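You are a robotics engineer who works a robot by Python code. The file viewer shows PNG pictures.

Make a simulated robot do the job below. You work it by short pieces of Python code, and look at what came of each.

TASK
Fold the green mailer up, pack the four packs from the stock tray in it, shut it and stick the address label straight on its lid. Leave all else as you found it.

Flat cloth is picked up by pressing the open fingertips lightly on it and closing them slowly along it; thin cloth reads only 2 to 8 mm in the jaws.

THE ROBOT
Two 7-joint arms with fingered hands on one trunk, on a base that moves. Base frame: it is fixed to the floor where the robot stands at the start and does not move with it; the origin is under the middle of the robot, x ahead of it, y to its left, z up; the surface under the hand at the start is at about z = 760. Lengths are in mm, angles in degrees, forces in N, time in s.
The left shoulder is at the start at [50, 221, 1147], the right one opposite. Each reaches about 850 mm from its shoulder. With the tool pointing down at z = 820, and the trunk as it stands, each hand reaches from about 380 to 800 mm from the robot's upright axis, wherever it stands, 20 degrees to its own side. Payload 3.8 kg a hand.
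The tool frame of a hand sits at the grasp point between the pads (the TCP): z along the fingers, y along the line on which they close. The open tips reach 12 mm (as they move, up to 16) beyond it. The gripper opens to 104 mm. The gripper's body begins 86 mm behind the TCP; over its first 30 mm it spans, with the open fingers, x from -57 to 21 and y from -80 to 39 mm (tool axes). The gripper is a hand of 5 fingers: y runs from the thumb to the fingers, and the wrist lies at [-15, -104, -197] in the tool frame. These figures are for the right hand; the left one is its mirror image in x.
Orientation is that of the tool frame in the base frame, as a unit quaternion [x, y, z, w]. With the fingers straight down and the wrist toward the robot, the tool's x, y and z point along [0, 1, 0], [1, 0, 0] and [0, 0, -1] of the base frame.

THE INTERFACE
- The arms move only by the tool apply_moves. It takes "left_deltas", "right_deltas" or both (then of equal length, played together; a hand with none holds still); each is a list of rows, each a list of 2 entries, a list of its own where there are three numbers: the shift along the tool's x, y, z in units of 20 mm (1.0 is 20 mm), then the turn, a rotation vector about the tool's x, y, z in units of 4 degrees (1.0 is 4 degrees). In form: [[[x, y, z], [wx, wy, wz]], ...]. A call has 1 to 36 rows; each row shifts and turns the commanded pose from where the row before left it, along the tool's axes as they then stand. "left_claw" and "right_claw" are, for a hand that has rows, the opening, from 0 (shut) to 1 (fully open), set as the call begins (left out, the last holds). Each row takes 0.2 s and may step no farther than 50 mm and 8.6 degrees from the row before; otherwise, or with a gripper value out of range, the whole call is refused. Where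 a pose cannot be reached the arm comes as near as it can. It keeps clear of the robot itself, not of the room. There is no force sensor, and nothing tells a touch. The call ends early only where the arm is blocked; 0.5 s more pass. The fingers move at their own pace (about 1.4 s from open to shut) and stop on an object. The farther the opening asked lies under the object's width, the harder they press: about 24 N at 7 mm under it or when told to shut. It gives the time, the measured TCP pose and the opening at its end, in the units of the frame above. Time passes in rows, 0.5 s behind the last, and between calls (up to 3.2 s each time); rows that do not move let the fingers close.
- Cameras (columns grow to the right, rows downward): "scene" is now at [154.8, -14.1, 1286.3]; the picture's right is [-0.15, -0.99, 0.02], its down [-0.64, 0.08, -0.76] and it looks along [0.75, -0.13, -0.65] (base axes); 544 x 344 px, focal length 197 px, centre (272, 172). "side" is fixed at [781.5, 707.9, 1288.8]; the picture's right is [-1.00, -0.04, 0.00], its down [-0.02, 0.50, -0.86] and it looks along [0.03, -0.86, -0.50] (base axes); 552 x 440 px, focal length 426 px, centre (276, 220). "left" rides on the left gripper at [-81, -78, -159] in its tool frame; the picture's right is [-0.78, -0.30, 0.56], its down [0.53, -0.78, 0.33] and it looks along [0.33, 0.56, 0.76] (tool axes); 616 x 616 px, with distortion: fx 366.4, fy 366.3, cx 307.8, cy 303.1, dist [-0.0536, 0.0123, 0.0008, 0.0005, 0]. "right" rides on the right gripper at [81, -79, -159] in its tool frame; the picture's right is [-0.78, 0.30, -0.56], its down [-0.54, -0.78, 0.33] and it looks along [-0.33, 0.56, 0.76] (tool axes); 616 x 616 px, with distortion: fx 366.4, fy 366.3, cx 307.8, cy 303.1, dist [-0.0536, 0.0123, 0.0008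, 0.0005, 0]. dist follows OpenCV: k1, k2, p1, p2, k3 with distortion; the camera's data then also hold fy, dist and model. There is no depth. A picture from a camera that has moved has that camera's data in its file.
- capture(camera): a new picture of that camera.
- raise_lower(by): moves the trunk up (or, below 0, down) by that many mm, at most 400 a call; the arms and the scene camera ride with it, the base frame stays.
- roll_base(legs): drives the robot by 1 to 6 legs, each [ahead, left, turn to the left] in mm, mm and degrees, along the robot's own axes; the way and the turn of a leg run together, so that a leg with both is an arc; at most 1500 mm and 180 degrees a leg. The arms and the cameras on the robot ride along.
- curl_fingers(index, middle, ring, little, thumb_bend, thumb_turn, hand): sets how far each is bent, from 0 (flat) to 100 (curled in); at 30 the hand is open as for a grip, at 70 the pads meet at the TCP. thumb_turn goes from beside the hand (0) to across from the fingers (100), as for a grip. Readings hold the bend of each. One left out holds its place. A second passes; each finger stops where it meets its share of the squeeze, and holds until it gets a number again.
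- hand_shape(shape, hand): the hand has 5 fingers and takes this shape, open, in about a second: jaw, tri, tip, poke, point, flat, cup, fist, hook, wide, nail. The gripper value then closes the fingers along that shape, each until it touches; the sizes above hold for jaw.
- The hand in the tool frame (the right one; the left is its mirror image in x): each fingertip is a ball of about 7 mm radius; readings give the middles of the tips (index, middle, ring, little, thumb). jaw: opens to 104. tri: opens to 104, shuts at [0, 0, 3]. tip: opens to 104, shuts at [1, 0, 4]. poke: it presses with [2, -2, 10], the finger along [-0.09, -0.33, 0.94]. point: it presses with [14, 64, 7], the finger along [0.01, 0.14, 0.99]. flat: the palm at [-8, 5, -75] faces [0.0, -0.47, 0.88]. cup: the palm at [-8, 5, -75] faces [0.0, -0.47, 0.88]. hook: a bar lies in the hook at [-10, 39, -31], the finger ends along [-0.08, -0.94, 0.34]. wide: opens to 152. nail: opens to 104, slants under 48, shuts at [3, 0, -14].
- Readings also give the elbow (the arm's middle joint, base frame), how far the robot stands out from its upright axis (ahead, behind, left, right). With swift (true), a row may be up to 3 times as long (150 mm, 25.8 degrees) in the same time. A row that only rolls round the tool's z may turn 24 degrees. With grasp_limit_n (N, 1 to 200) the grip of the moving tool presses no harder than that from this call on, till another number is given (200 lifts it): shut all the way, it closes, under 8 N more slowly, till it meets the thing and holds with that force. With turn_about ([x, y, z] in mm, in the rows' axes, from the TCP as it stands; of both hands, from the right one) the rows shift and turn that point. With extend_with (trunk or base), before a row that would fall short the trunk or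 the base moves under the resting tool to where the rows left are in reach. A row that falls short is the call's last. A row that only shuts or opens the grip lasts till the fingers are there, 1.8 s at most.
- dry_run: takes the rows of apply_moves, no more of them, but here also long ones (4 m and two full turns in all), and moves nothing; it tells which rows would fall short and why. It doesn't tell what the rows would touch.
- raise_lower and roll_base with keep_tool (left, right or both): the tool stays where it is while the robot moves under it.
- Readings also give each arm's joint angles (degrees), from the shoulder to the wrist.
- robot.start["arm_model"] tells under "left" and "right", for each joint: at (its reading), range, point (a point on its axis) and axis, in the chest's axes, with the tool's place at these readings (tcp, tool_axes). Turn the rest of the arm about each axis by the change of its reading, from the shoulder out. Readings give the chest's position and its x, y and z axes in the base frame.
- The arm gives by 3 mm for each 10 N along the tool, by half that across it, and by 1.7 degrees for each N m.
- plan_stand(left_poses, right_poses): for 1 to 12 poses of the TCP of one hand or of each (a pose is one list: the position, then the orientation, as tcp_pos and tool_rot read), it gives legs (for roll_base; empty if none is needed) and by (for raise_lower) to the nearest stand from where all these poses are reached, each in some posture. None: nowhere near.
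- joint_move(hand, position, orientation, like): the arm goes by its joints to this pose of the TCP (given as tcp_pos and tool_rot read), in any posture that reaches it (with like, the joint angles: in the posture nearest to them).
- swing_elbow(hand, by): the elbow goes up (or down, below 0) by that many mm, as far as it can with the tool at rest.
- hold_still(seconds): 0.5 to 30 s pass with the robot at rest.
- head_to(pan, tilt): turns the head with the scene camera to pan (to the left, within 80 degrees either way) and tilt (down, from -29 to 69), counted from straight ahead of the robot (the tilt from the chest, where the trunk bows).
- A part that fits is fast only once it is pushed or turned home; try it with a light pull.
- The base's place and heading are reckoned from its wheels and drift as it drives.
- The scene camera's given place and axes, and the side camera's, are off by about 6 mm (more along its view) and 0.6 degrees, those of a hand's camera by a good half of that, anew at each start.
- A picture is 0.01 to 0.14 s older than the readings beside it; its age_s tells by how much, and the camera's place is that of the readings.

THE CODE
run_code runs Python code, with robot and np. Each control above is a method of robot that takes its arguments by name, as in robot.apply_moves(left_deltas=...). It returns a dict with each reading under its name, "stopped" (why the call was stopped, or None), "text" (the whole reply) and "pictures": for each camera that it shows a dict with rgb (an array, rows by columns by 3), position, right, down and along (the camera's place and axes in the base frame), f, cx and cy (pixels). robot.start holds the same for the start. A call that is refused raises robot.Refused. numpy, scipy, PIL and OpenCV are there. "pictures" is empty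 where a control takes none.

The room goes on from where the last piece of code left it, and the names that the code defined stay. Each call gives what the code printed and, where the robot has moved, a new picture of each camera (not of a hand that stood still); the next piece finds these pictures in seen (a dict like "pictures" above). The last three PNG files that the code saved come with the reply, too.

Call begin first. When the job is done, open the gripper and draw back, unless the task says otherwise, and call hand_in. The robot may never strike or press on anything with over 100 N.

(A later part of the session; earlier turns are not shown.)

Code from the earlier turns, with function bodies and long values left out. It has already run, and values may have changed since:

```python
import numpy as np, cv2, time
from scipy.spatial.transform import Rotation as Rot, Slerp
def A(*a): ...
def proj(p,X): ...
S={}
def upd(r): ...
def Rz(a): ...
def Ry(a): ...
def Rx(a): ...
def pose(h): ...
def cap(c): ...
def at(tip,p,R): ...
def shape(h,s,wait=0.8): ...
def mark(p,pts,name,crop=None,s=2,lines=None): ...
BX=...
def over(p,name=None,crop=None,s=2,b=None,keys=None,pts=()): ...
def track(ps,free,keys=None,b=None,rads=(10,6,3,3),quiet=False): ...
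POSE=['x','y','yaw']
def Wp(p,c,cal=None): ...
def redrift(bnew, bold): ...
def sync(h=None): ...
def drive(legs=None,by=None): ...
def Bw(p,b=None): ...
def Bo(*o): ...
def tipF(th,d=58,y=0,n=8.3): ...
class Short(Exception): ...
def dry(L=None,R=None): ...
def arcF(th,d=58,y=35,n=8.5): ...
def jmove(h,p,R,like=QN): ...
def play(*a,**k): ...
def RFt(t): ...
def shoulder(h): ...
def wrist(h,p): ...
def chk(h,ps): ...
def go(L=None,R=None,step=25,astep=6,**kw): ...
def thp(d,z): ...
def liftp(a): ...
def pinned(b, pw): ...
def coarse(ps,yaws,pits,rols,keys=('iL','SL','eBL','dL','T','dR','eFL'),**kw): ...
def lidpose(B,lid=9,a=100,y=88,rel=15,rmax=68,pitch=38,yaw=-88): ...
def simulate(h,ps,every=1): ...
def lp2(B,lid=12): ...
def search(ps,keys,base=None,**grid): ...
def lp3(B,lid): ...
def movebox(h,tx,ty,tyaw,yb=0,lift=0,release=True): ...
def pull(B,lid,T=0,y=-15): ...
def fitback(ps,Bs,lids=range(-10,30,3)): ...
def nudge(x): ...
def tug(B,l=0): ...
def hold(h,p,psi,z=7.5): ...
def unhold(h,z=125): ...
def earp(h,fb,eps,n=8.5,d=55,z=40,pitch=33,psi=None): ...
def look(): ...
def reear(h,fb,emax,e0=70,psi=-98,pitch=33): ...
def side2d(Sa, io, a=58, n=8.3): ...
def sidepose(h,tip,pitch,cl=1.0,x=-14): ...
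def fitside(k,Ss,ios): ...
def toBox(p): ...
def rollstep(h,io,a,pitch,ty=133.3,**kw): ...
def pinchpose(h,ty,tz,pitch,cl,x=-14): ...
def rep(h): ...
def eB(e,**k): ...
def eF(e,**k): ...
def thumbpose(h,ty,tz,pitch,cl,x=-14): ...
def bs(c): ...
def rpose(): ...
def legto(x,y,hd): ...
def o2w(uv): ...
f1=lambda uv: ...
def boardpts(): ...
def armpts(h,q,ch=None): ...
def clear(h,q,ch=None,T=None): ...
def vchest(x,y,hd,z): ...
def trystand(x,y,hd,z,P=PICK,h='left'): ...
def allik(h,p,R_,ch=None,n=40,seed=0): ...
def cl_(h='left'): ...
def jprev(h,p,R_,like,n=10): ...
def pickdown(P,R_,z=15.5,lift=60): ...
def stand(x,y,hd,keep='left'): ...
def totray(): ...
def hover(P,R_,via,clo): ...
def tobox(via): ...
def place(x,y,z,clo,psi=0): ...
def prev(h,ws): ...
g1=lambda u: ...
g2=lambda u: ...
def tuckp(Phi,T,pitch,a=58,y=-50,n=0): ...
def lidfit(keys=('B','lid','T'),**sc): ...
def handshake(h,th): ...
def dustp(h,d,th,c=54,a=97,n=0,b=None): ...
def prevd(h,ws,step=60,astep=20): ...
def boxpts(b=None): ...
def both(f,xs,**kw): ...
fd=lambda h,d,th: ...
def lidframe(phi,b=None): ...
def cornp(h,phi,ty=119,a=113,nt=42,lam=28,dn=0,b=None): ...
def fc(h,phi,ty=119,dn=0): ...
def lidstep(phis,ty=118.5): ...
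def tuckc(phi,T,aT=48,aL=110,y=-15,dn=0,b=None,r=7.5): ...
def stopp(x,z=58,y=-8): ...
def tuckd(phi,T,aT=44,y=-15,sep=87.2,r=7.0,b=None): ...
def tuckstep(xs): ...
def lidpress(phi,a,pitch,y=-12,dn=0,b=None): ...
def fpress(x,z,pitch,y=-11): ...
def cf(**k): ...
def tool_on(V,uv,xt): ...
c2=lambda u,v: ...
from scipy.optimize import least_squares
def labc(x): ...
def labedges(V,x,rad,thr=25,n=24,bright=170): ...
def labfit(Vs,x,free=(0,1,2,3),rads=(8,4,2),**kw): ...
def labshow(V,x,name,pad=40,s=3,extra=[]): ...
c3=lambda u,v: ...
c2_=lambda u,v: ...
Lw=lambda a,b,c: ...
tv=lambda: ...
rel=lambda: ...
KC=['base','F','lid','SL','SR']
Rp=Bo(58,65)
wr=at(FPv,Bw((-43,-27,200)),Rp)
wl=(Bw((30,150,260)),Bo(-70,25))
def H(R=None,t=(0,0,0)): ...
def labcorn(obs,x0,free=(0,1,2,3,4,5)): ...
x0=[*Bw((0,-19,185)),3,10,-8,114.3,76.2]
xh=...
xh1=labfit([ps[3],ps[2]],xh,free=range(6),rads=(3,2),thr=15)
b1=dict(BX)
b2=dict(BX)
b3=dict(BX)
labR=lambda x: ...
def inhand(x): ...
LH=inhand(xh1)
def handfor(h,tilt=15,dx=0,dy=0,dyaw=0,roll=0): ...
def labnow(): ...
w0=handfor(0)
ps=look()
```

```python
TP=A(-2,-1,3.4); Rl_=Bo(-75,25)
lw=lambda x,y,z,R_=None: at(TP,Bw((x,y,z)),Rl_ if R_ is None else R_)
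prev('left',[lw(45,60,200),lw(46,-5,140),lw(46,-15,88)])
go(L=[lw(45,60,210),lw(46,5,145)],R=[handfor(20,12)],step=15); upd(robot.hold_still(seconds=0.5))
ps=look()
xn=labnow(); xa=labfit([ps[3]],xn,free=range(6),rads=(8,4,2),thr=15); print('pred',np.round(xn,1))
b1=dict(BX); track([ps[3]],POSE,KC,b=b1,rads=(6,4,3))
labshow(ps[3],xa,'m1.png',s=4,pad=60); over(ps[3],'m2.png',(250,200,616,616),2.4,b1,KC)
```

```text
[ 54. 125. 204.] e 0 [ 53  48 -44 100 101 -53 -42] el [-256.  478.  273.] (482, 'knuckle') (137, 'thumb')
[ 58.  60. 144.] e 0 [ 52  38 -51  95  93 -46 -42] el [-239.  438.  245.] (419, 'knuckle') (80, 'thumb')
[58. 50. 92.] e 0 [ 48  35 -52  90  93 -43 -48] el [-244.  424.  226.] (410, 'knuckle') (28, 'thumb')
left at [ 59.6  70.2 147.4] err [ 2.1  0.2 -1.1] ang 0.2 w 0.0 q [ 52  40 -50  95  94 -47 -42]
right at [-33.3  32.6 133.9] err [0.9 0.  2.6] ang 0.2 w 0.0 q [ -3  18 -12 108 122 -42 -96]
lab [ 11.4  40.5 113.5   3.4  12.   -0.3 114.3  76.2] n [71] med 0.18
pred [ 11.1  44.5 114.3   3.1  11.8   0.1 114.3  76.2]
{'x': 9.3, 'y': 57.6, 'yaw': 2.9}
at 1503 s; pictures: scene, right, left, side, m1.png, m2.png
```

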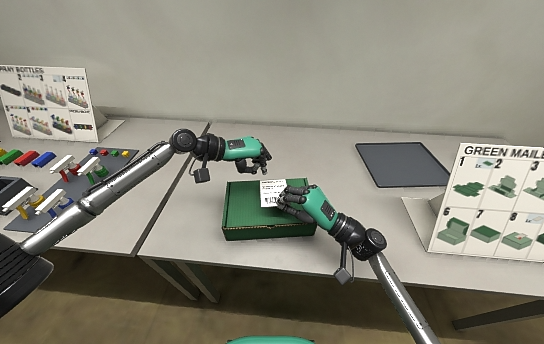

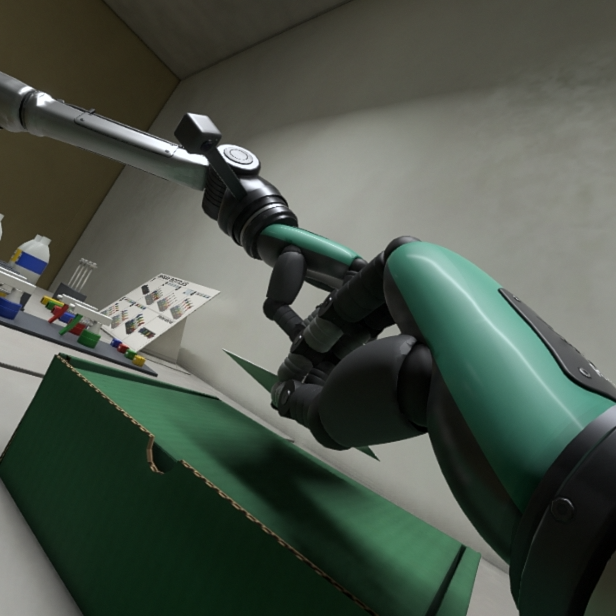

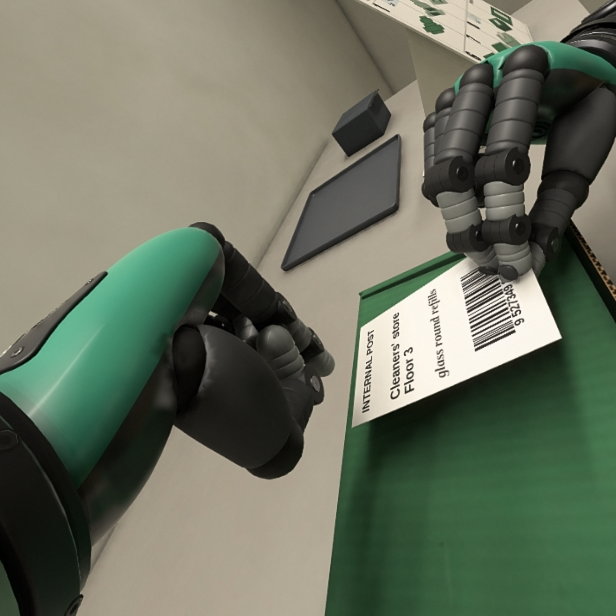

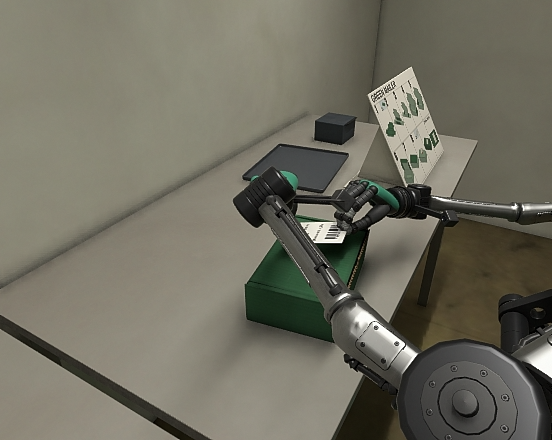

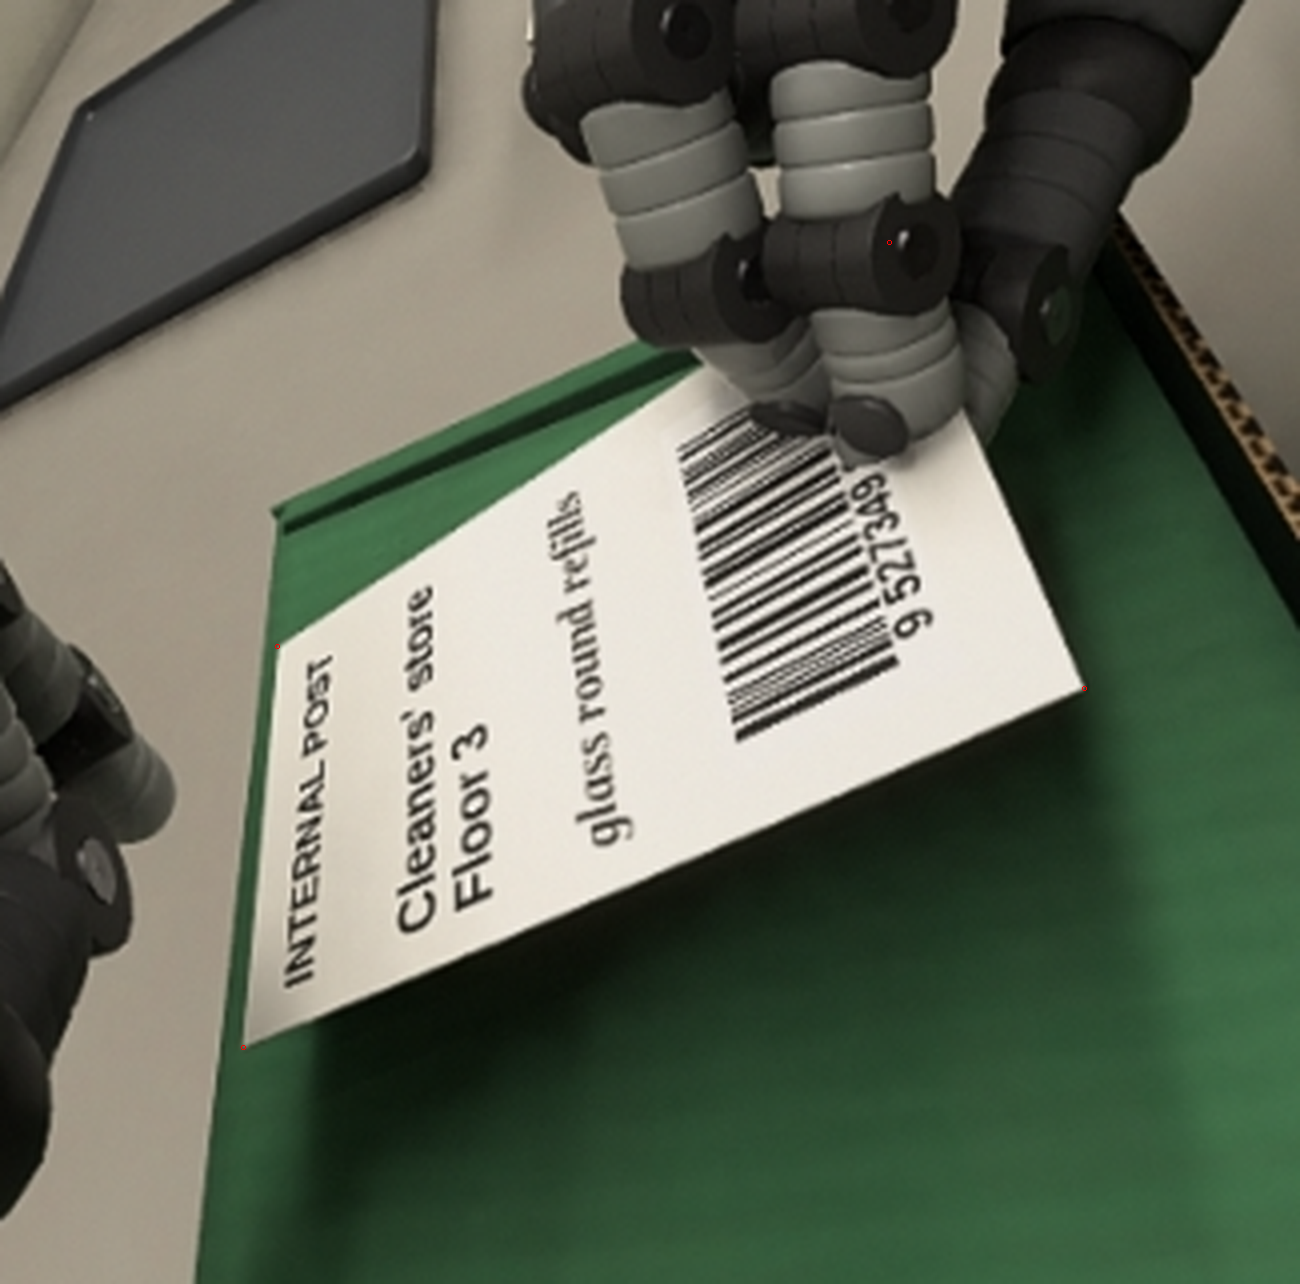

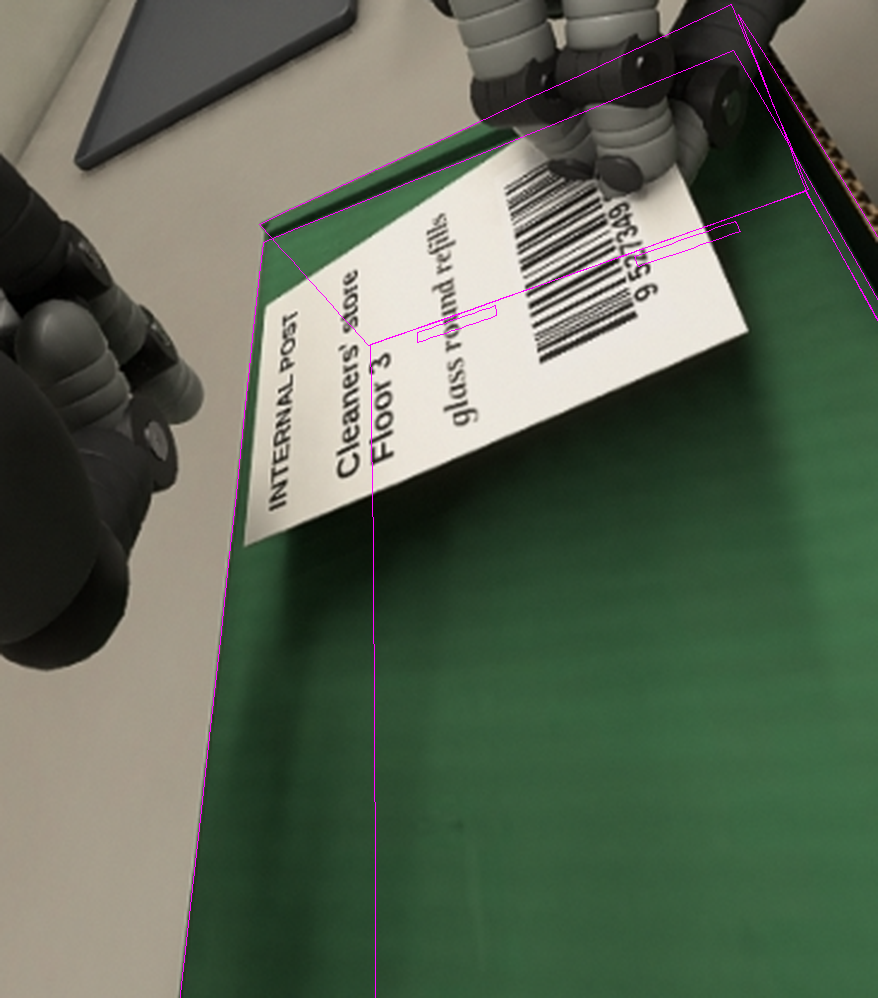

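```python
kw=dict(tilt=12,dy=-1.5,dyaw=-0.45,roll=0.3)
go(R=[handfor(3,**kw)],L=[lw(46,-5,125)],step=3,astep=2); upd(robot.hold_still(seconds=0.5))
ps=look()
def meas(V,x=None,free=range(6)):
    xa=labfit([V],labnow() if x is None else x,free=free,rads=(8,4,2),thr=15)
    b1=dict(BX); track([V],POSE,KC,b=b1,rads=(6,4,3))
    C=(labc(xa)-A(b1['x'],b1['y'],0))@Rz(b1['yaw']); print('corners in box',np.round(C,1).tolist(),'dyaw %.2f'%(xa[3]-b1['yaw'])); return xa,b1
xa,b1=meas(ps[3])
labshow(ps[3],xa,'m1.png',s=4,pad=60); mark(ps[1],[],'m2.png',crop=(180,310,440,520),s=4)
```

```text
left at [ 58.3  61.9 125.6] err [ 0.4  1.9 -2.9] ang 0.2 w 0.0 q [ 50  38 -51  93  93 -46 -44]
right at [-33.5  30.2 114.8] err [ 0.7 -1.6  0.6] ang 0.3 w 0.0 q [  -4   16  -12  105  124  -44 -100]
lab [ 12.5  41.3  96.1   3.   12.   -0.3 114.3  76.2] n [70] med 0.07
{'x': 9.9, 'y': 59.1, 'yaw': 2.8}
corners in box [[57.4, 20.4, 84.0], [57.8, -55.8, 84.4], [-54.0, -56.2, 108.2], [-54.4, 20.0, 107.7]] dyaw 0.25
at 1505 s; pictures: scene, right, left, side, m1.png, m2.png
```

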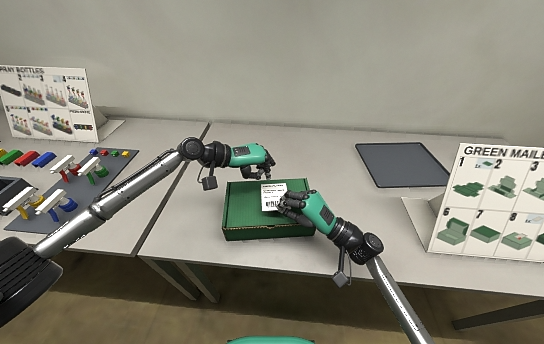

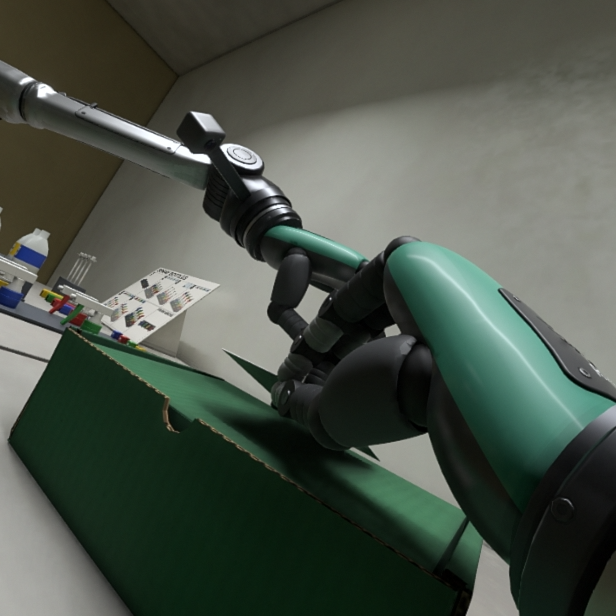

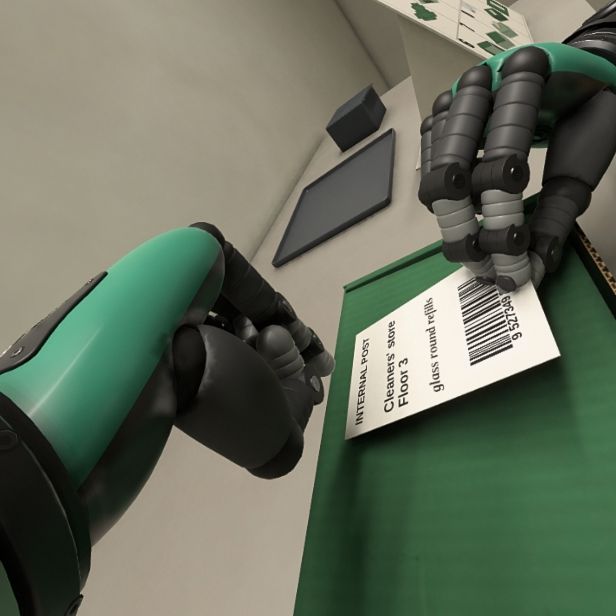

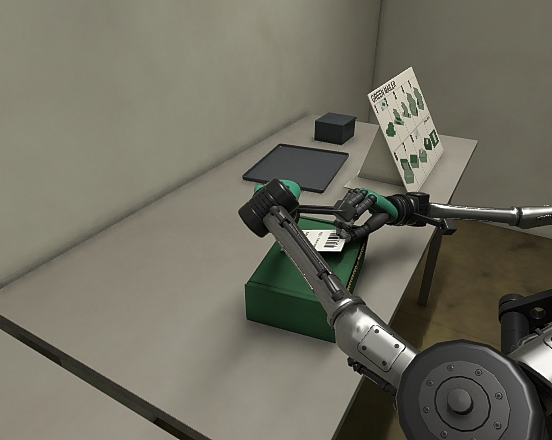

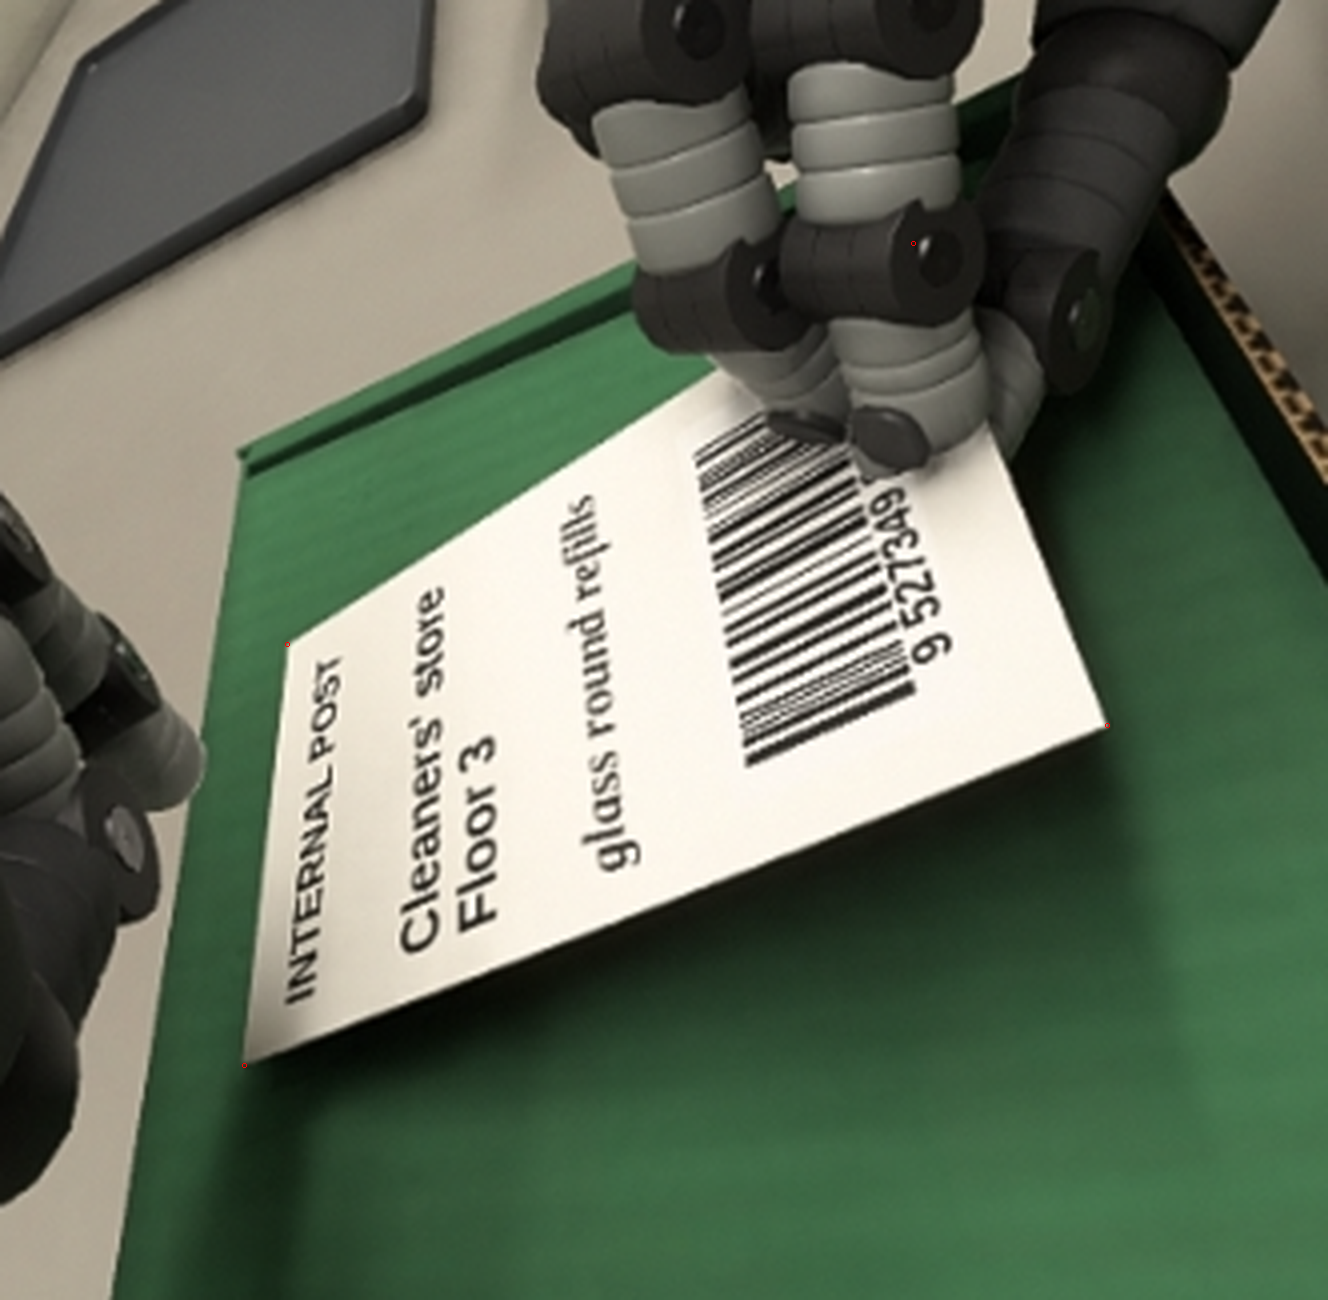

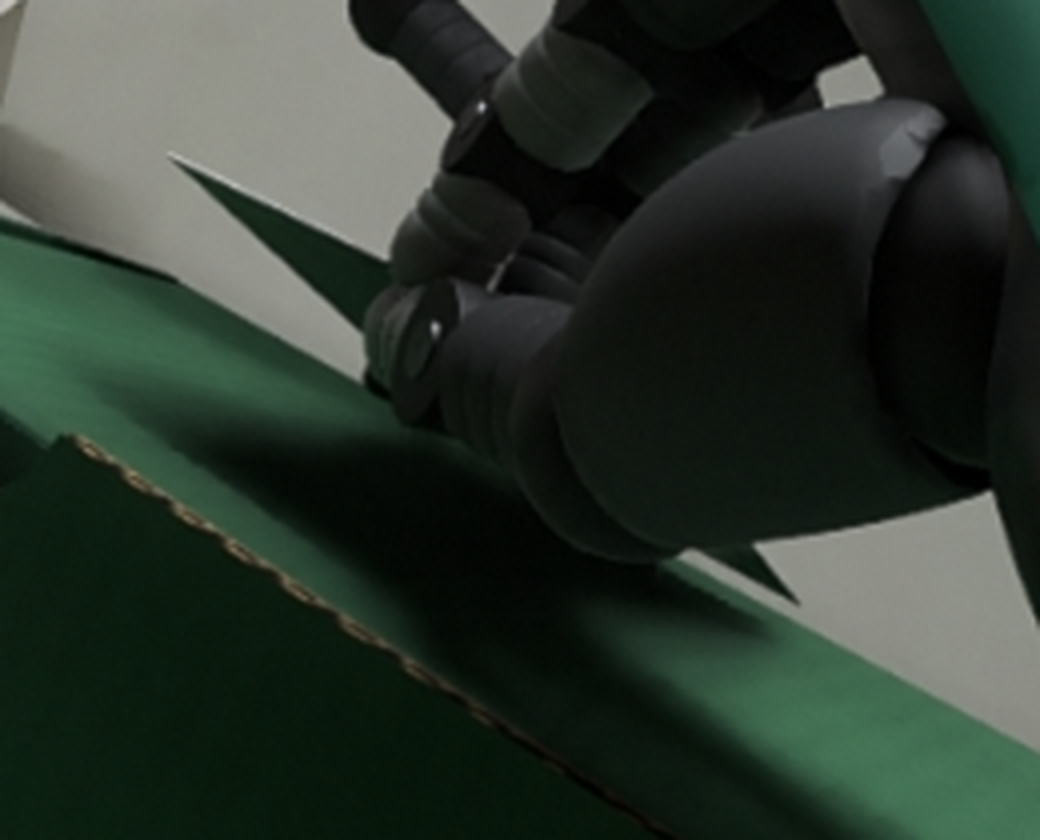

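```python
kw=dict(tilt=12,dx=-0.5,dy=-2,dyaw=-0.6,roll=0.5)
go(R=[handfor(-2,**kw)],L=[lw(45,-12,115)],step=2,astep=2); upd(robot.hold_still(seconds=0.5))
ps=look(); xa,b1=meas(ps[3])
labshow(ps[3],xa,'m1.png',s=4,pad=60); mark(ps[1],[],'m2.png',crop=(180,310,440,520),s=4)
```

```text
left at [ 57.7  55.2 116.8] err [ 0.4  2.2 -1.7] ang 0.1 w 0.0 q [ 50  36 -51  93  92 -44 -44]
right at [-32.6  31.5 109. ] err [ 2.1  0.  -0.2] ang 0.5 w 0.0 q [  -4   16  -12  103  124  -45 -101]
lab [ 12.6  41.2  91.    2.9  11.8   0.3 114.3  76.2] n [62] med 0.18
{'x': 9.7, 'y': 59.2, 'yaw': 2.6}
corners in box [[57.9, 20.3, 79.5], [58.3, -55.9, 79.1], [-53.6, -56.5, 102.5], [-54.0, 19.7, 102.9]] dyaw 0.33
at 1508 s; pictures: scene, right, left, side, m1.png, m2.png
```

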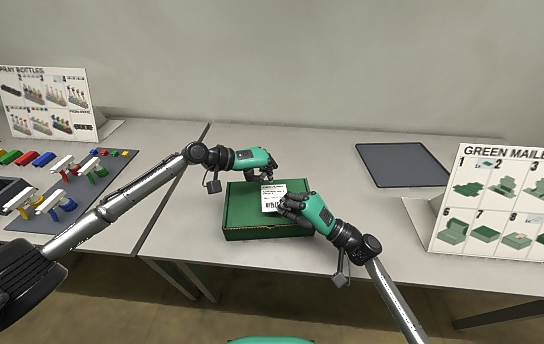

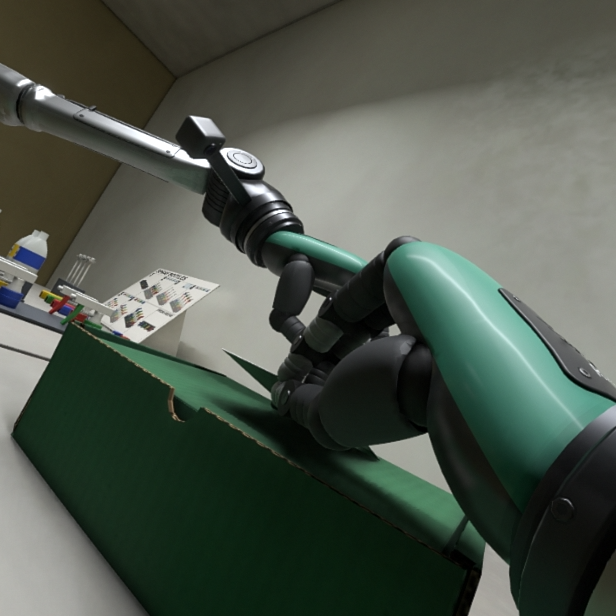

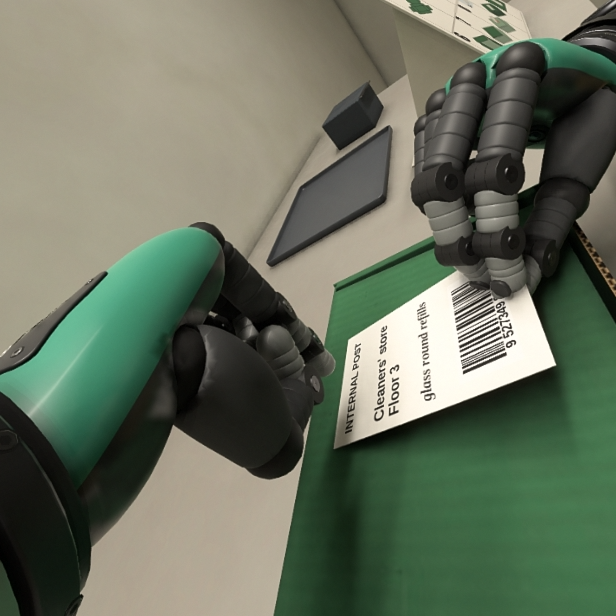

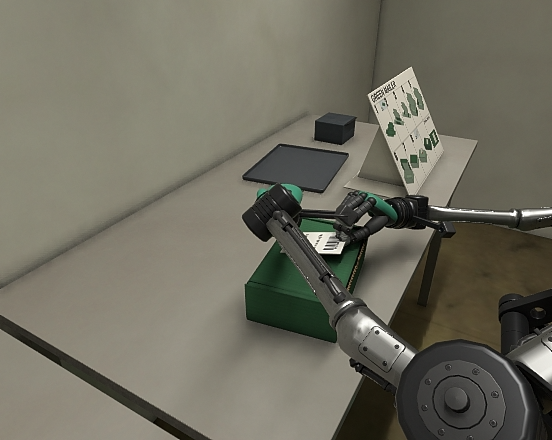

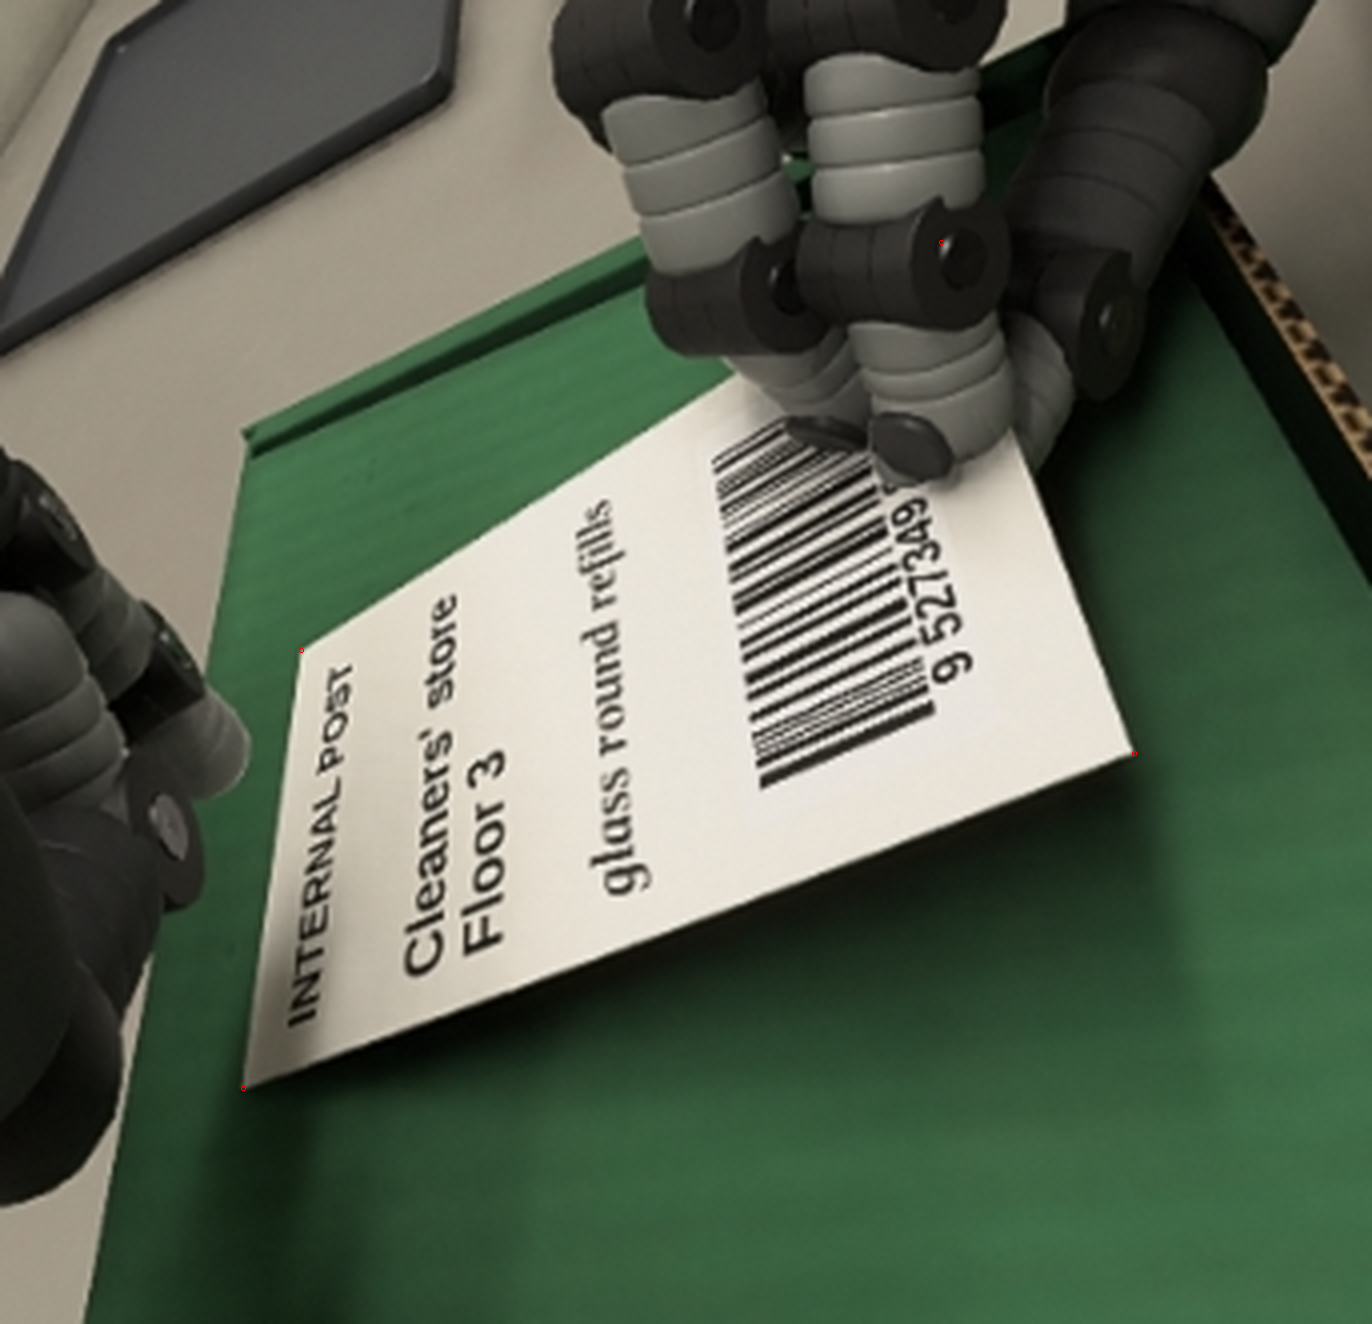

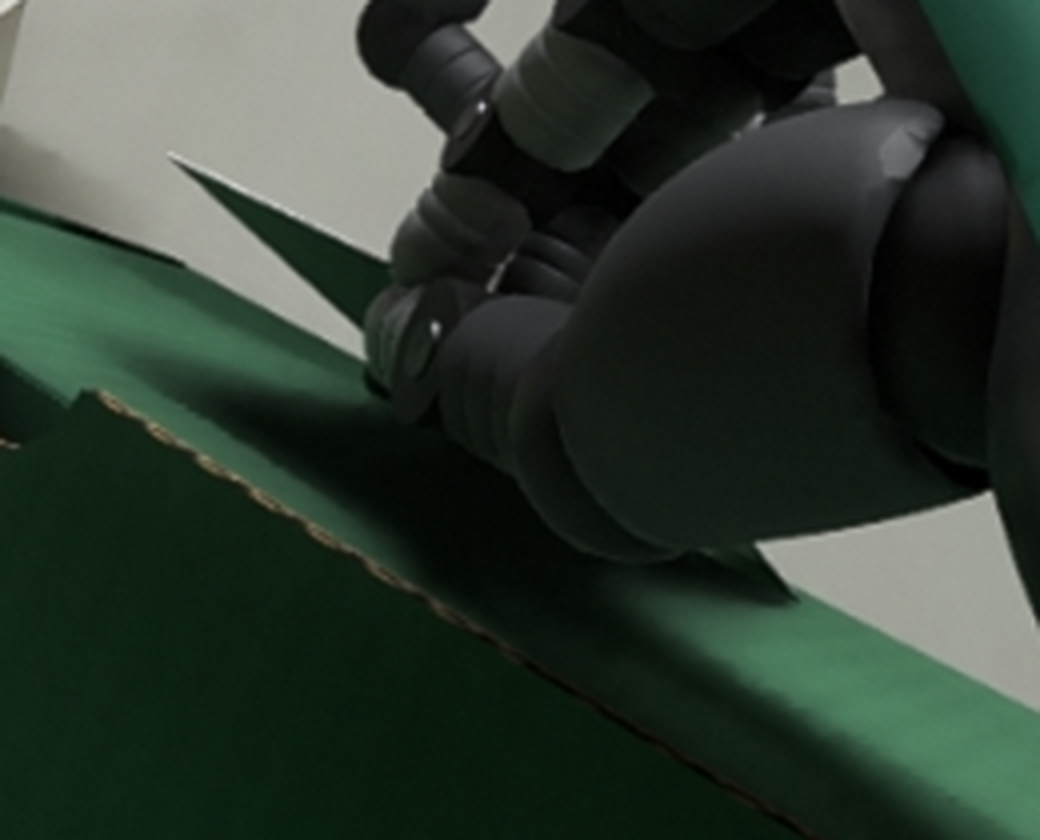

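```python
lt=lambda: toBox(pose('left')[0]+pose('left')[1]@TP)
go(L=[lw(45,-21,100),lw(45,-21,93)],step=3,astep=2); upd(robot.hold_still(seconds=0.5)); print(lt())
ps=look(); xa,b1=meas(ps[3])
labshow(ps[3],xa,'m1.png',s=4,pad=40,extra=[Bw(lt())]); mark(ps[2],[],'m2.png',crop=(230,140,330,230),s=8)
```

```text
left at [59.2 44.6 94.8] err [ 1.4  0.6 -1.7] ang 0.2 w 0.0 q [ 48  34 -52  90  92 -43 -47]
[ 46.4 -20.5  90.9]
lab [ 12.2  39.8  91.1   3.   11.8   0.3 114.3  76.2] n [49] med 0.04
{'x': 9.4, 'y': 58.0, 'yaw': 2.3}
corners in box [[57.6, 20.5, 79.7], [58.5, -55.7, 79.3], [-53.4, -57.1, 102.6], [-54.2, 19.1, 103.0]] dyaw 0.71
at 1510 s; pictures: scene, left, side, m1.png, m2.png
```

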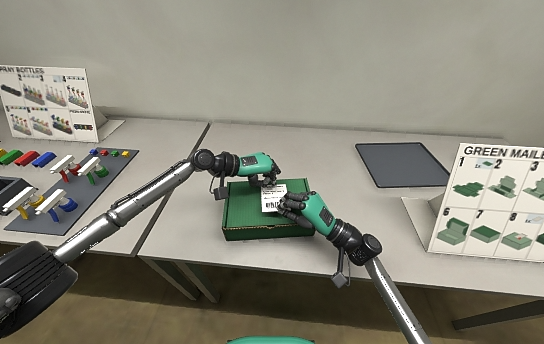

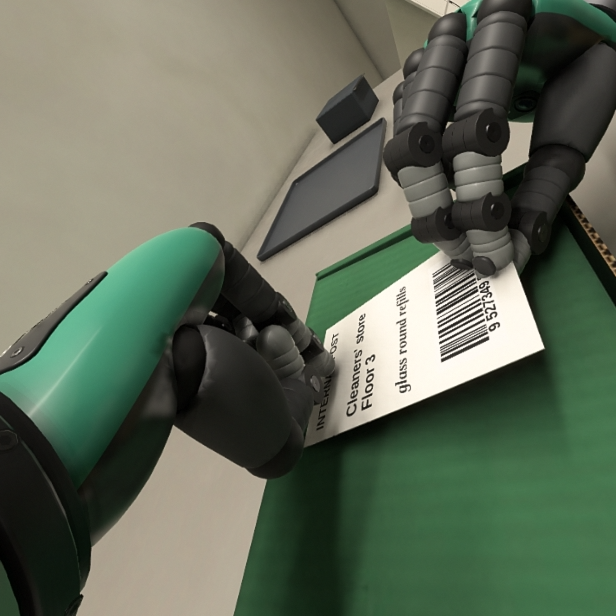

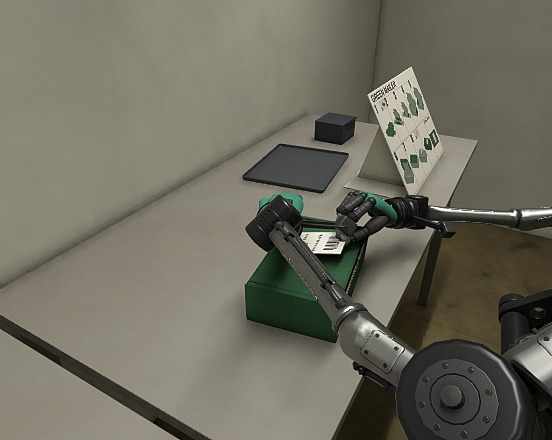

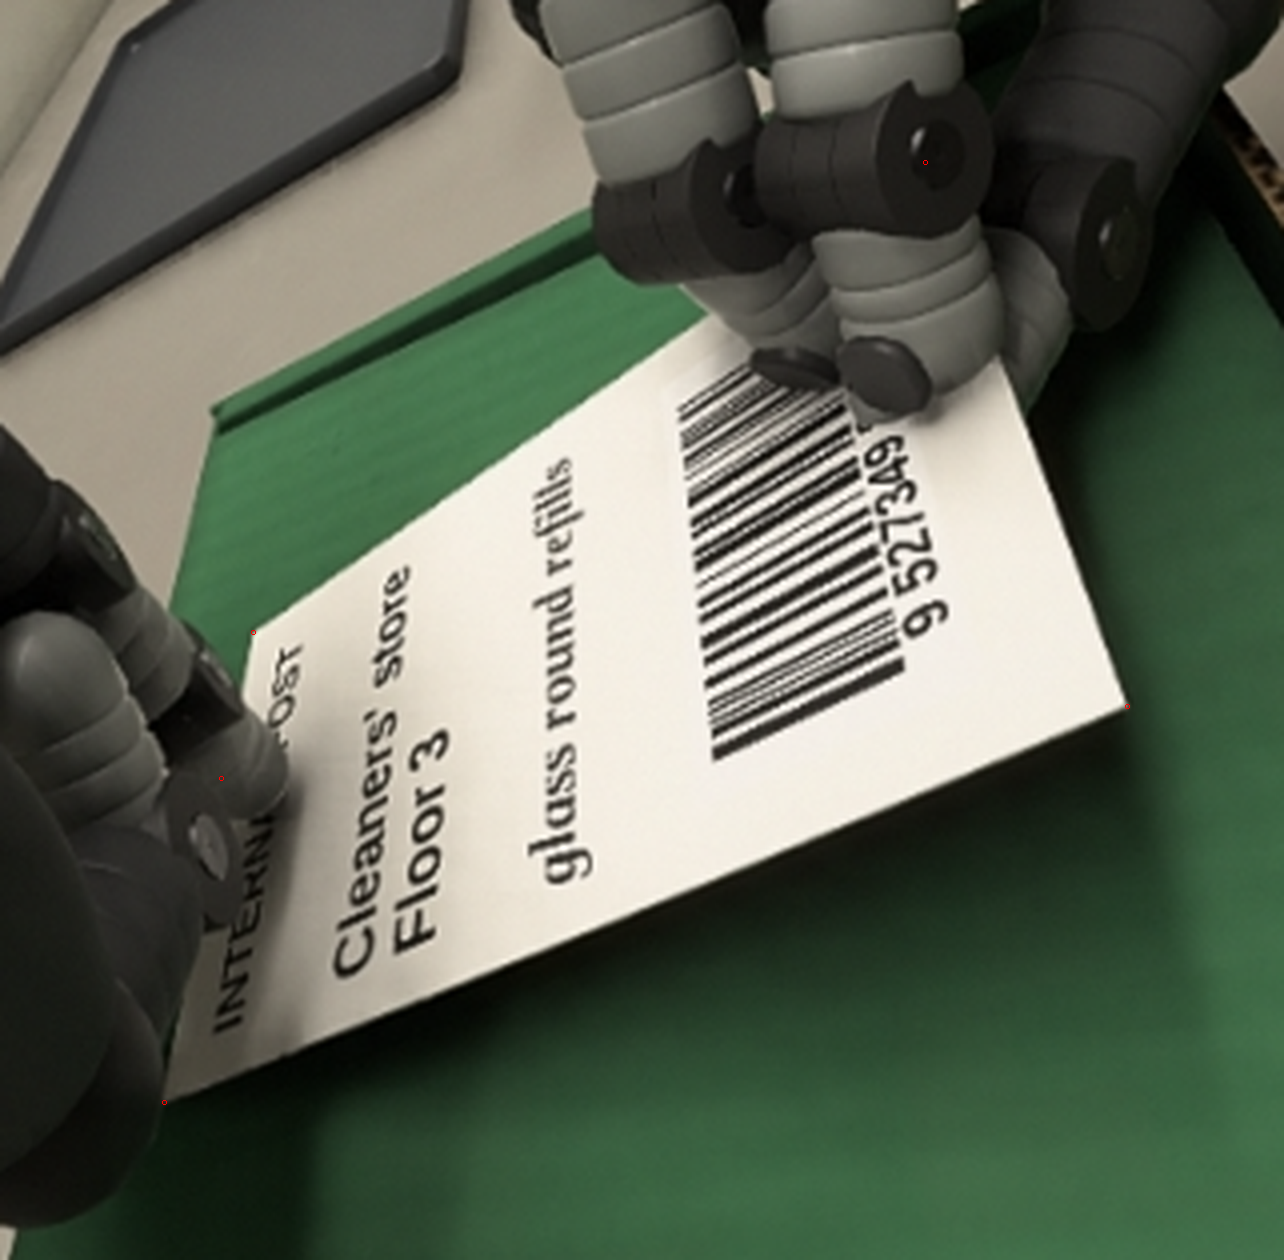

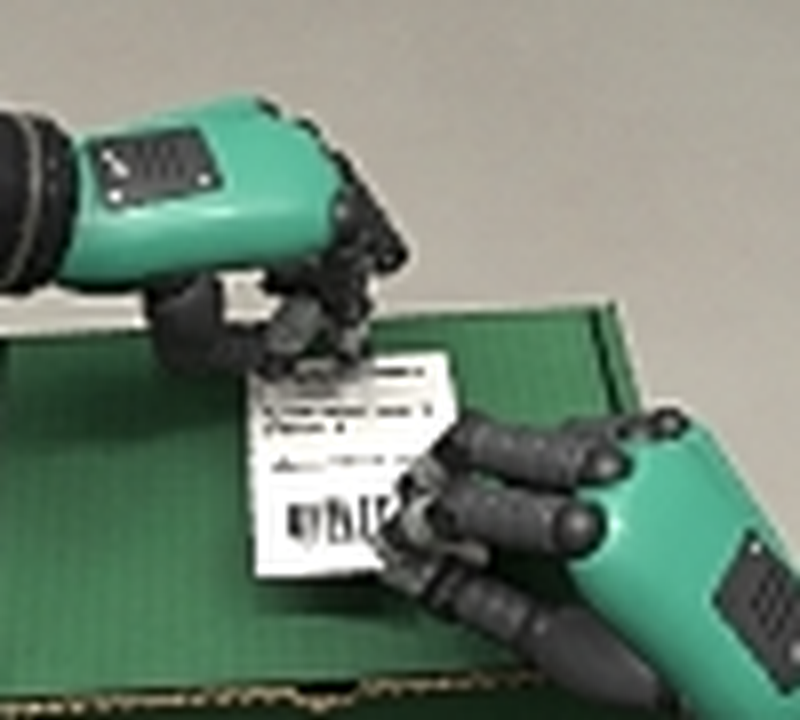

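```python
go(L=[lw(45.5,-21,89)],step=2,astep=2); upd(robot.hold_still(seconds=0.5)); print(lt())
Va=cap('left'); xa,b1=meas(Va)
cf(index=62,middle=62)
ps=look(); xa,b1=meas(ps[3]); print(lt())
labshow(ps[3],xa,'m1.png',s=4,pad=40,extra=[Bw(lt())]); mark(ps[1],[],'m2.png',crop=(180,290,440,500),s=4)
```

```text
left at [58.  44.4 92. ] err [-0.3  0.4 -0.5] ang 0.2 w 0.0 q [ 48  34 -52  89  92 -43 -48]
[ 45.3 -20.1  88.6]
lab [ 11.6  40.3  90.9   2.7  12.   -0.3 114.3  76.2] n [49] med 0.03
{'x': 8.9, 'y': 58.2, 'yaw': 2.6}
corners in box [[57.8, 20.2, 78.8], [58.0, -56.0, 79.2], [-53.8, -56.2, 102.9], [-54.0, 20.0, 102.6]] dyaw 0.10
{'index': 62, 'middle': 62} [64.0, 64.0, 100.0, 100.0, 70.0, 100.0] [ 0.6 16.2  2.9] [-12.2  15.9   3.2] [ -1.9 -13.1   4.4]
lab [ 11.8  40.8  93.7   1.9  14.9  -0.2 114.3  76.2] n [48] med 0.11
{'x': 8.8, 'y': 58.0, 'yaw': 2.6}
corners in box [[58.0, 20.0, 78.9], [57.0, -56.2, 79.1], [-53.4, -54.8, 108.5], [-52.5, 21.4, 108.3]] dyaw -0.74
[ 45.4 -20.6  88.2]
at 1513 s; pictures: scene, right, side, m1.png, m2.png
```

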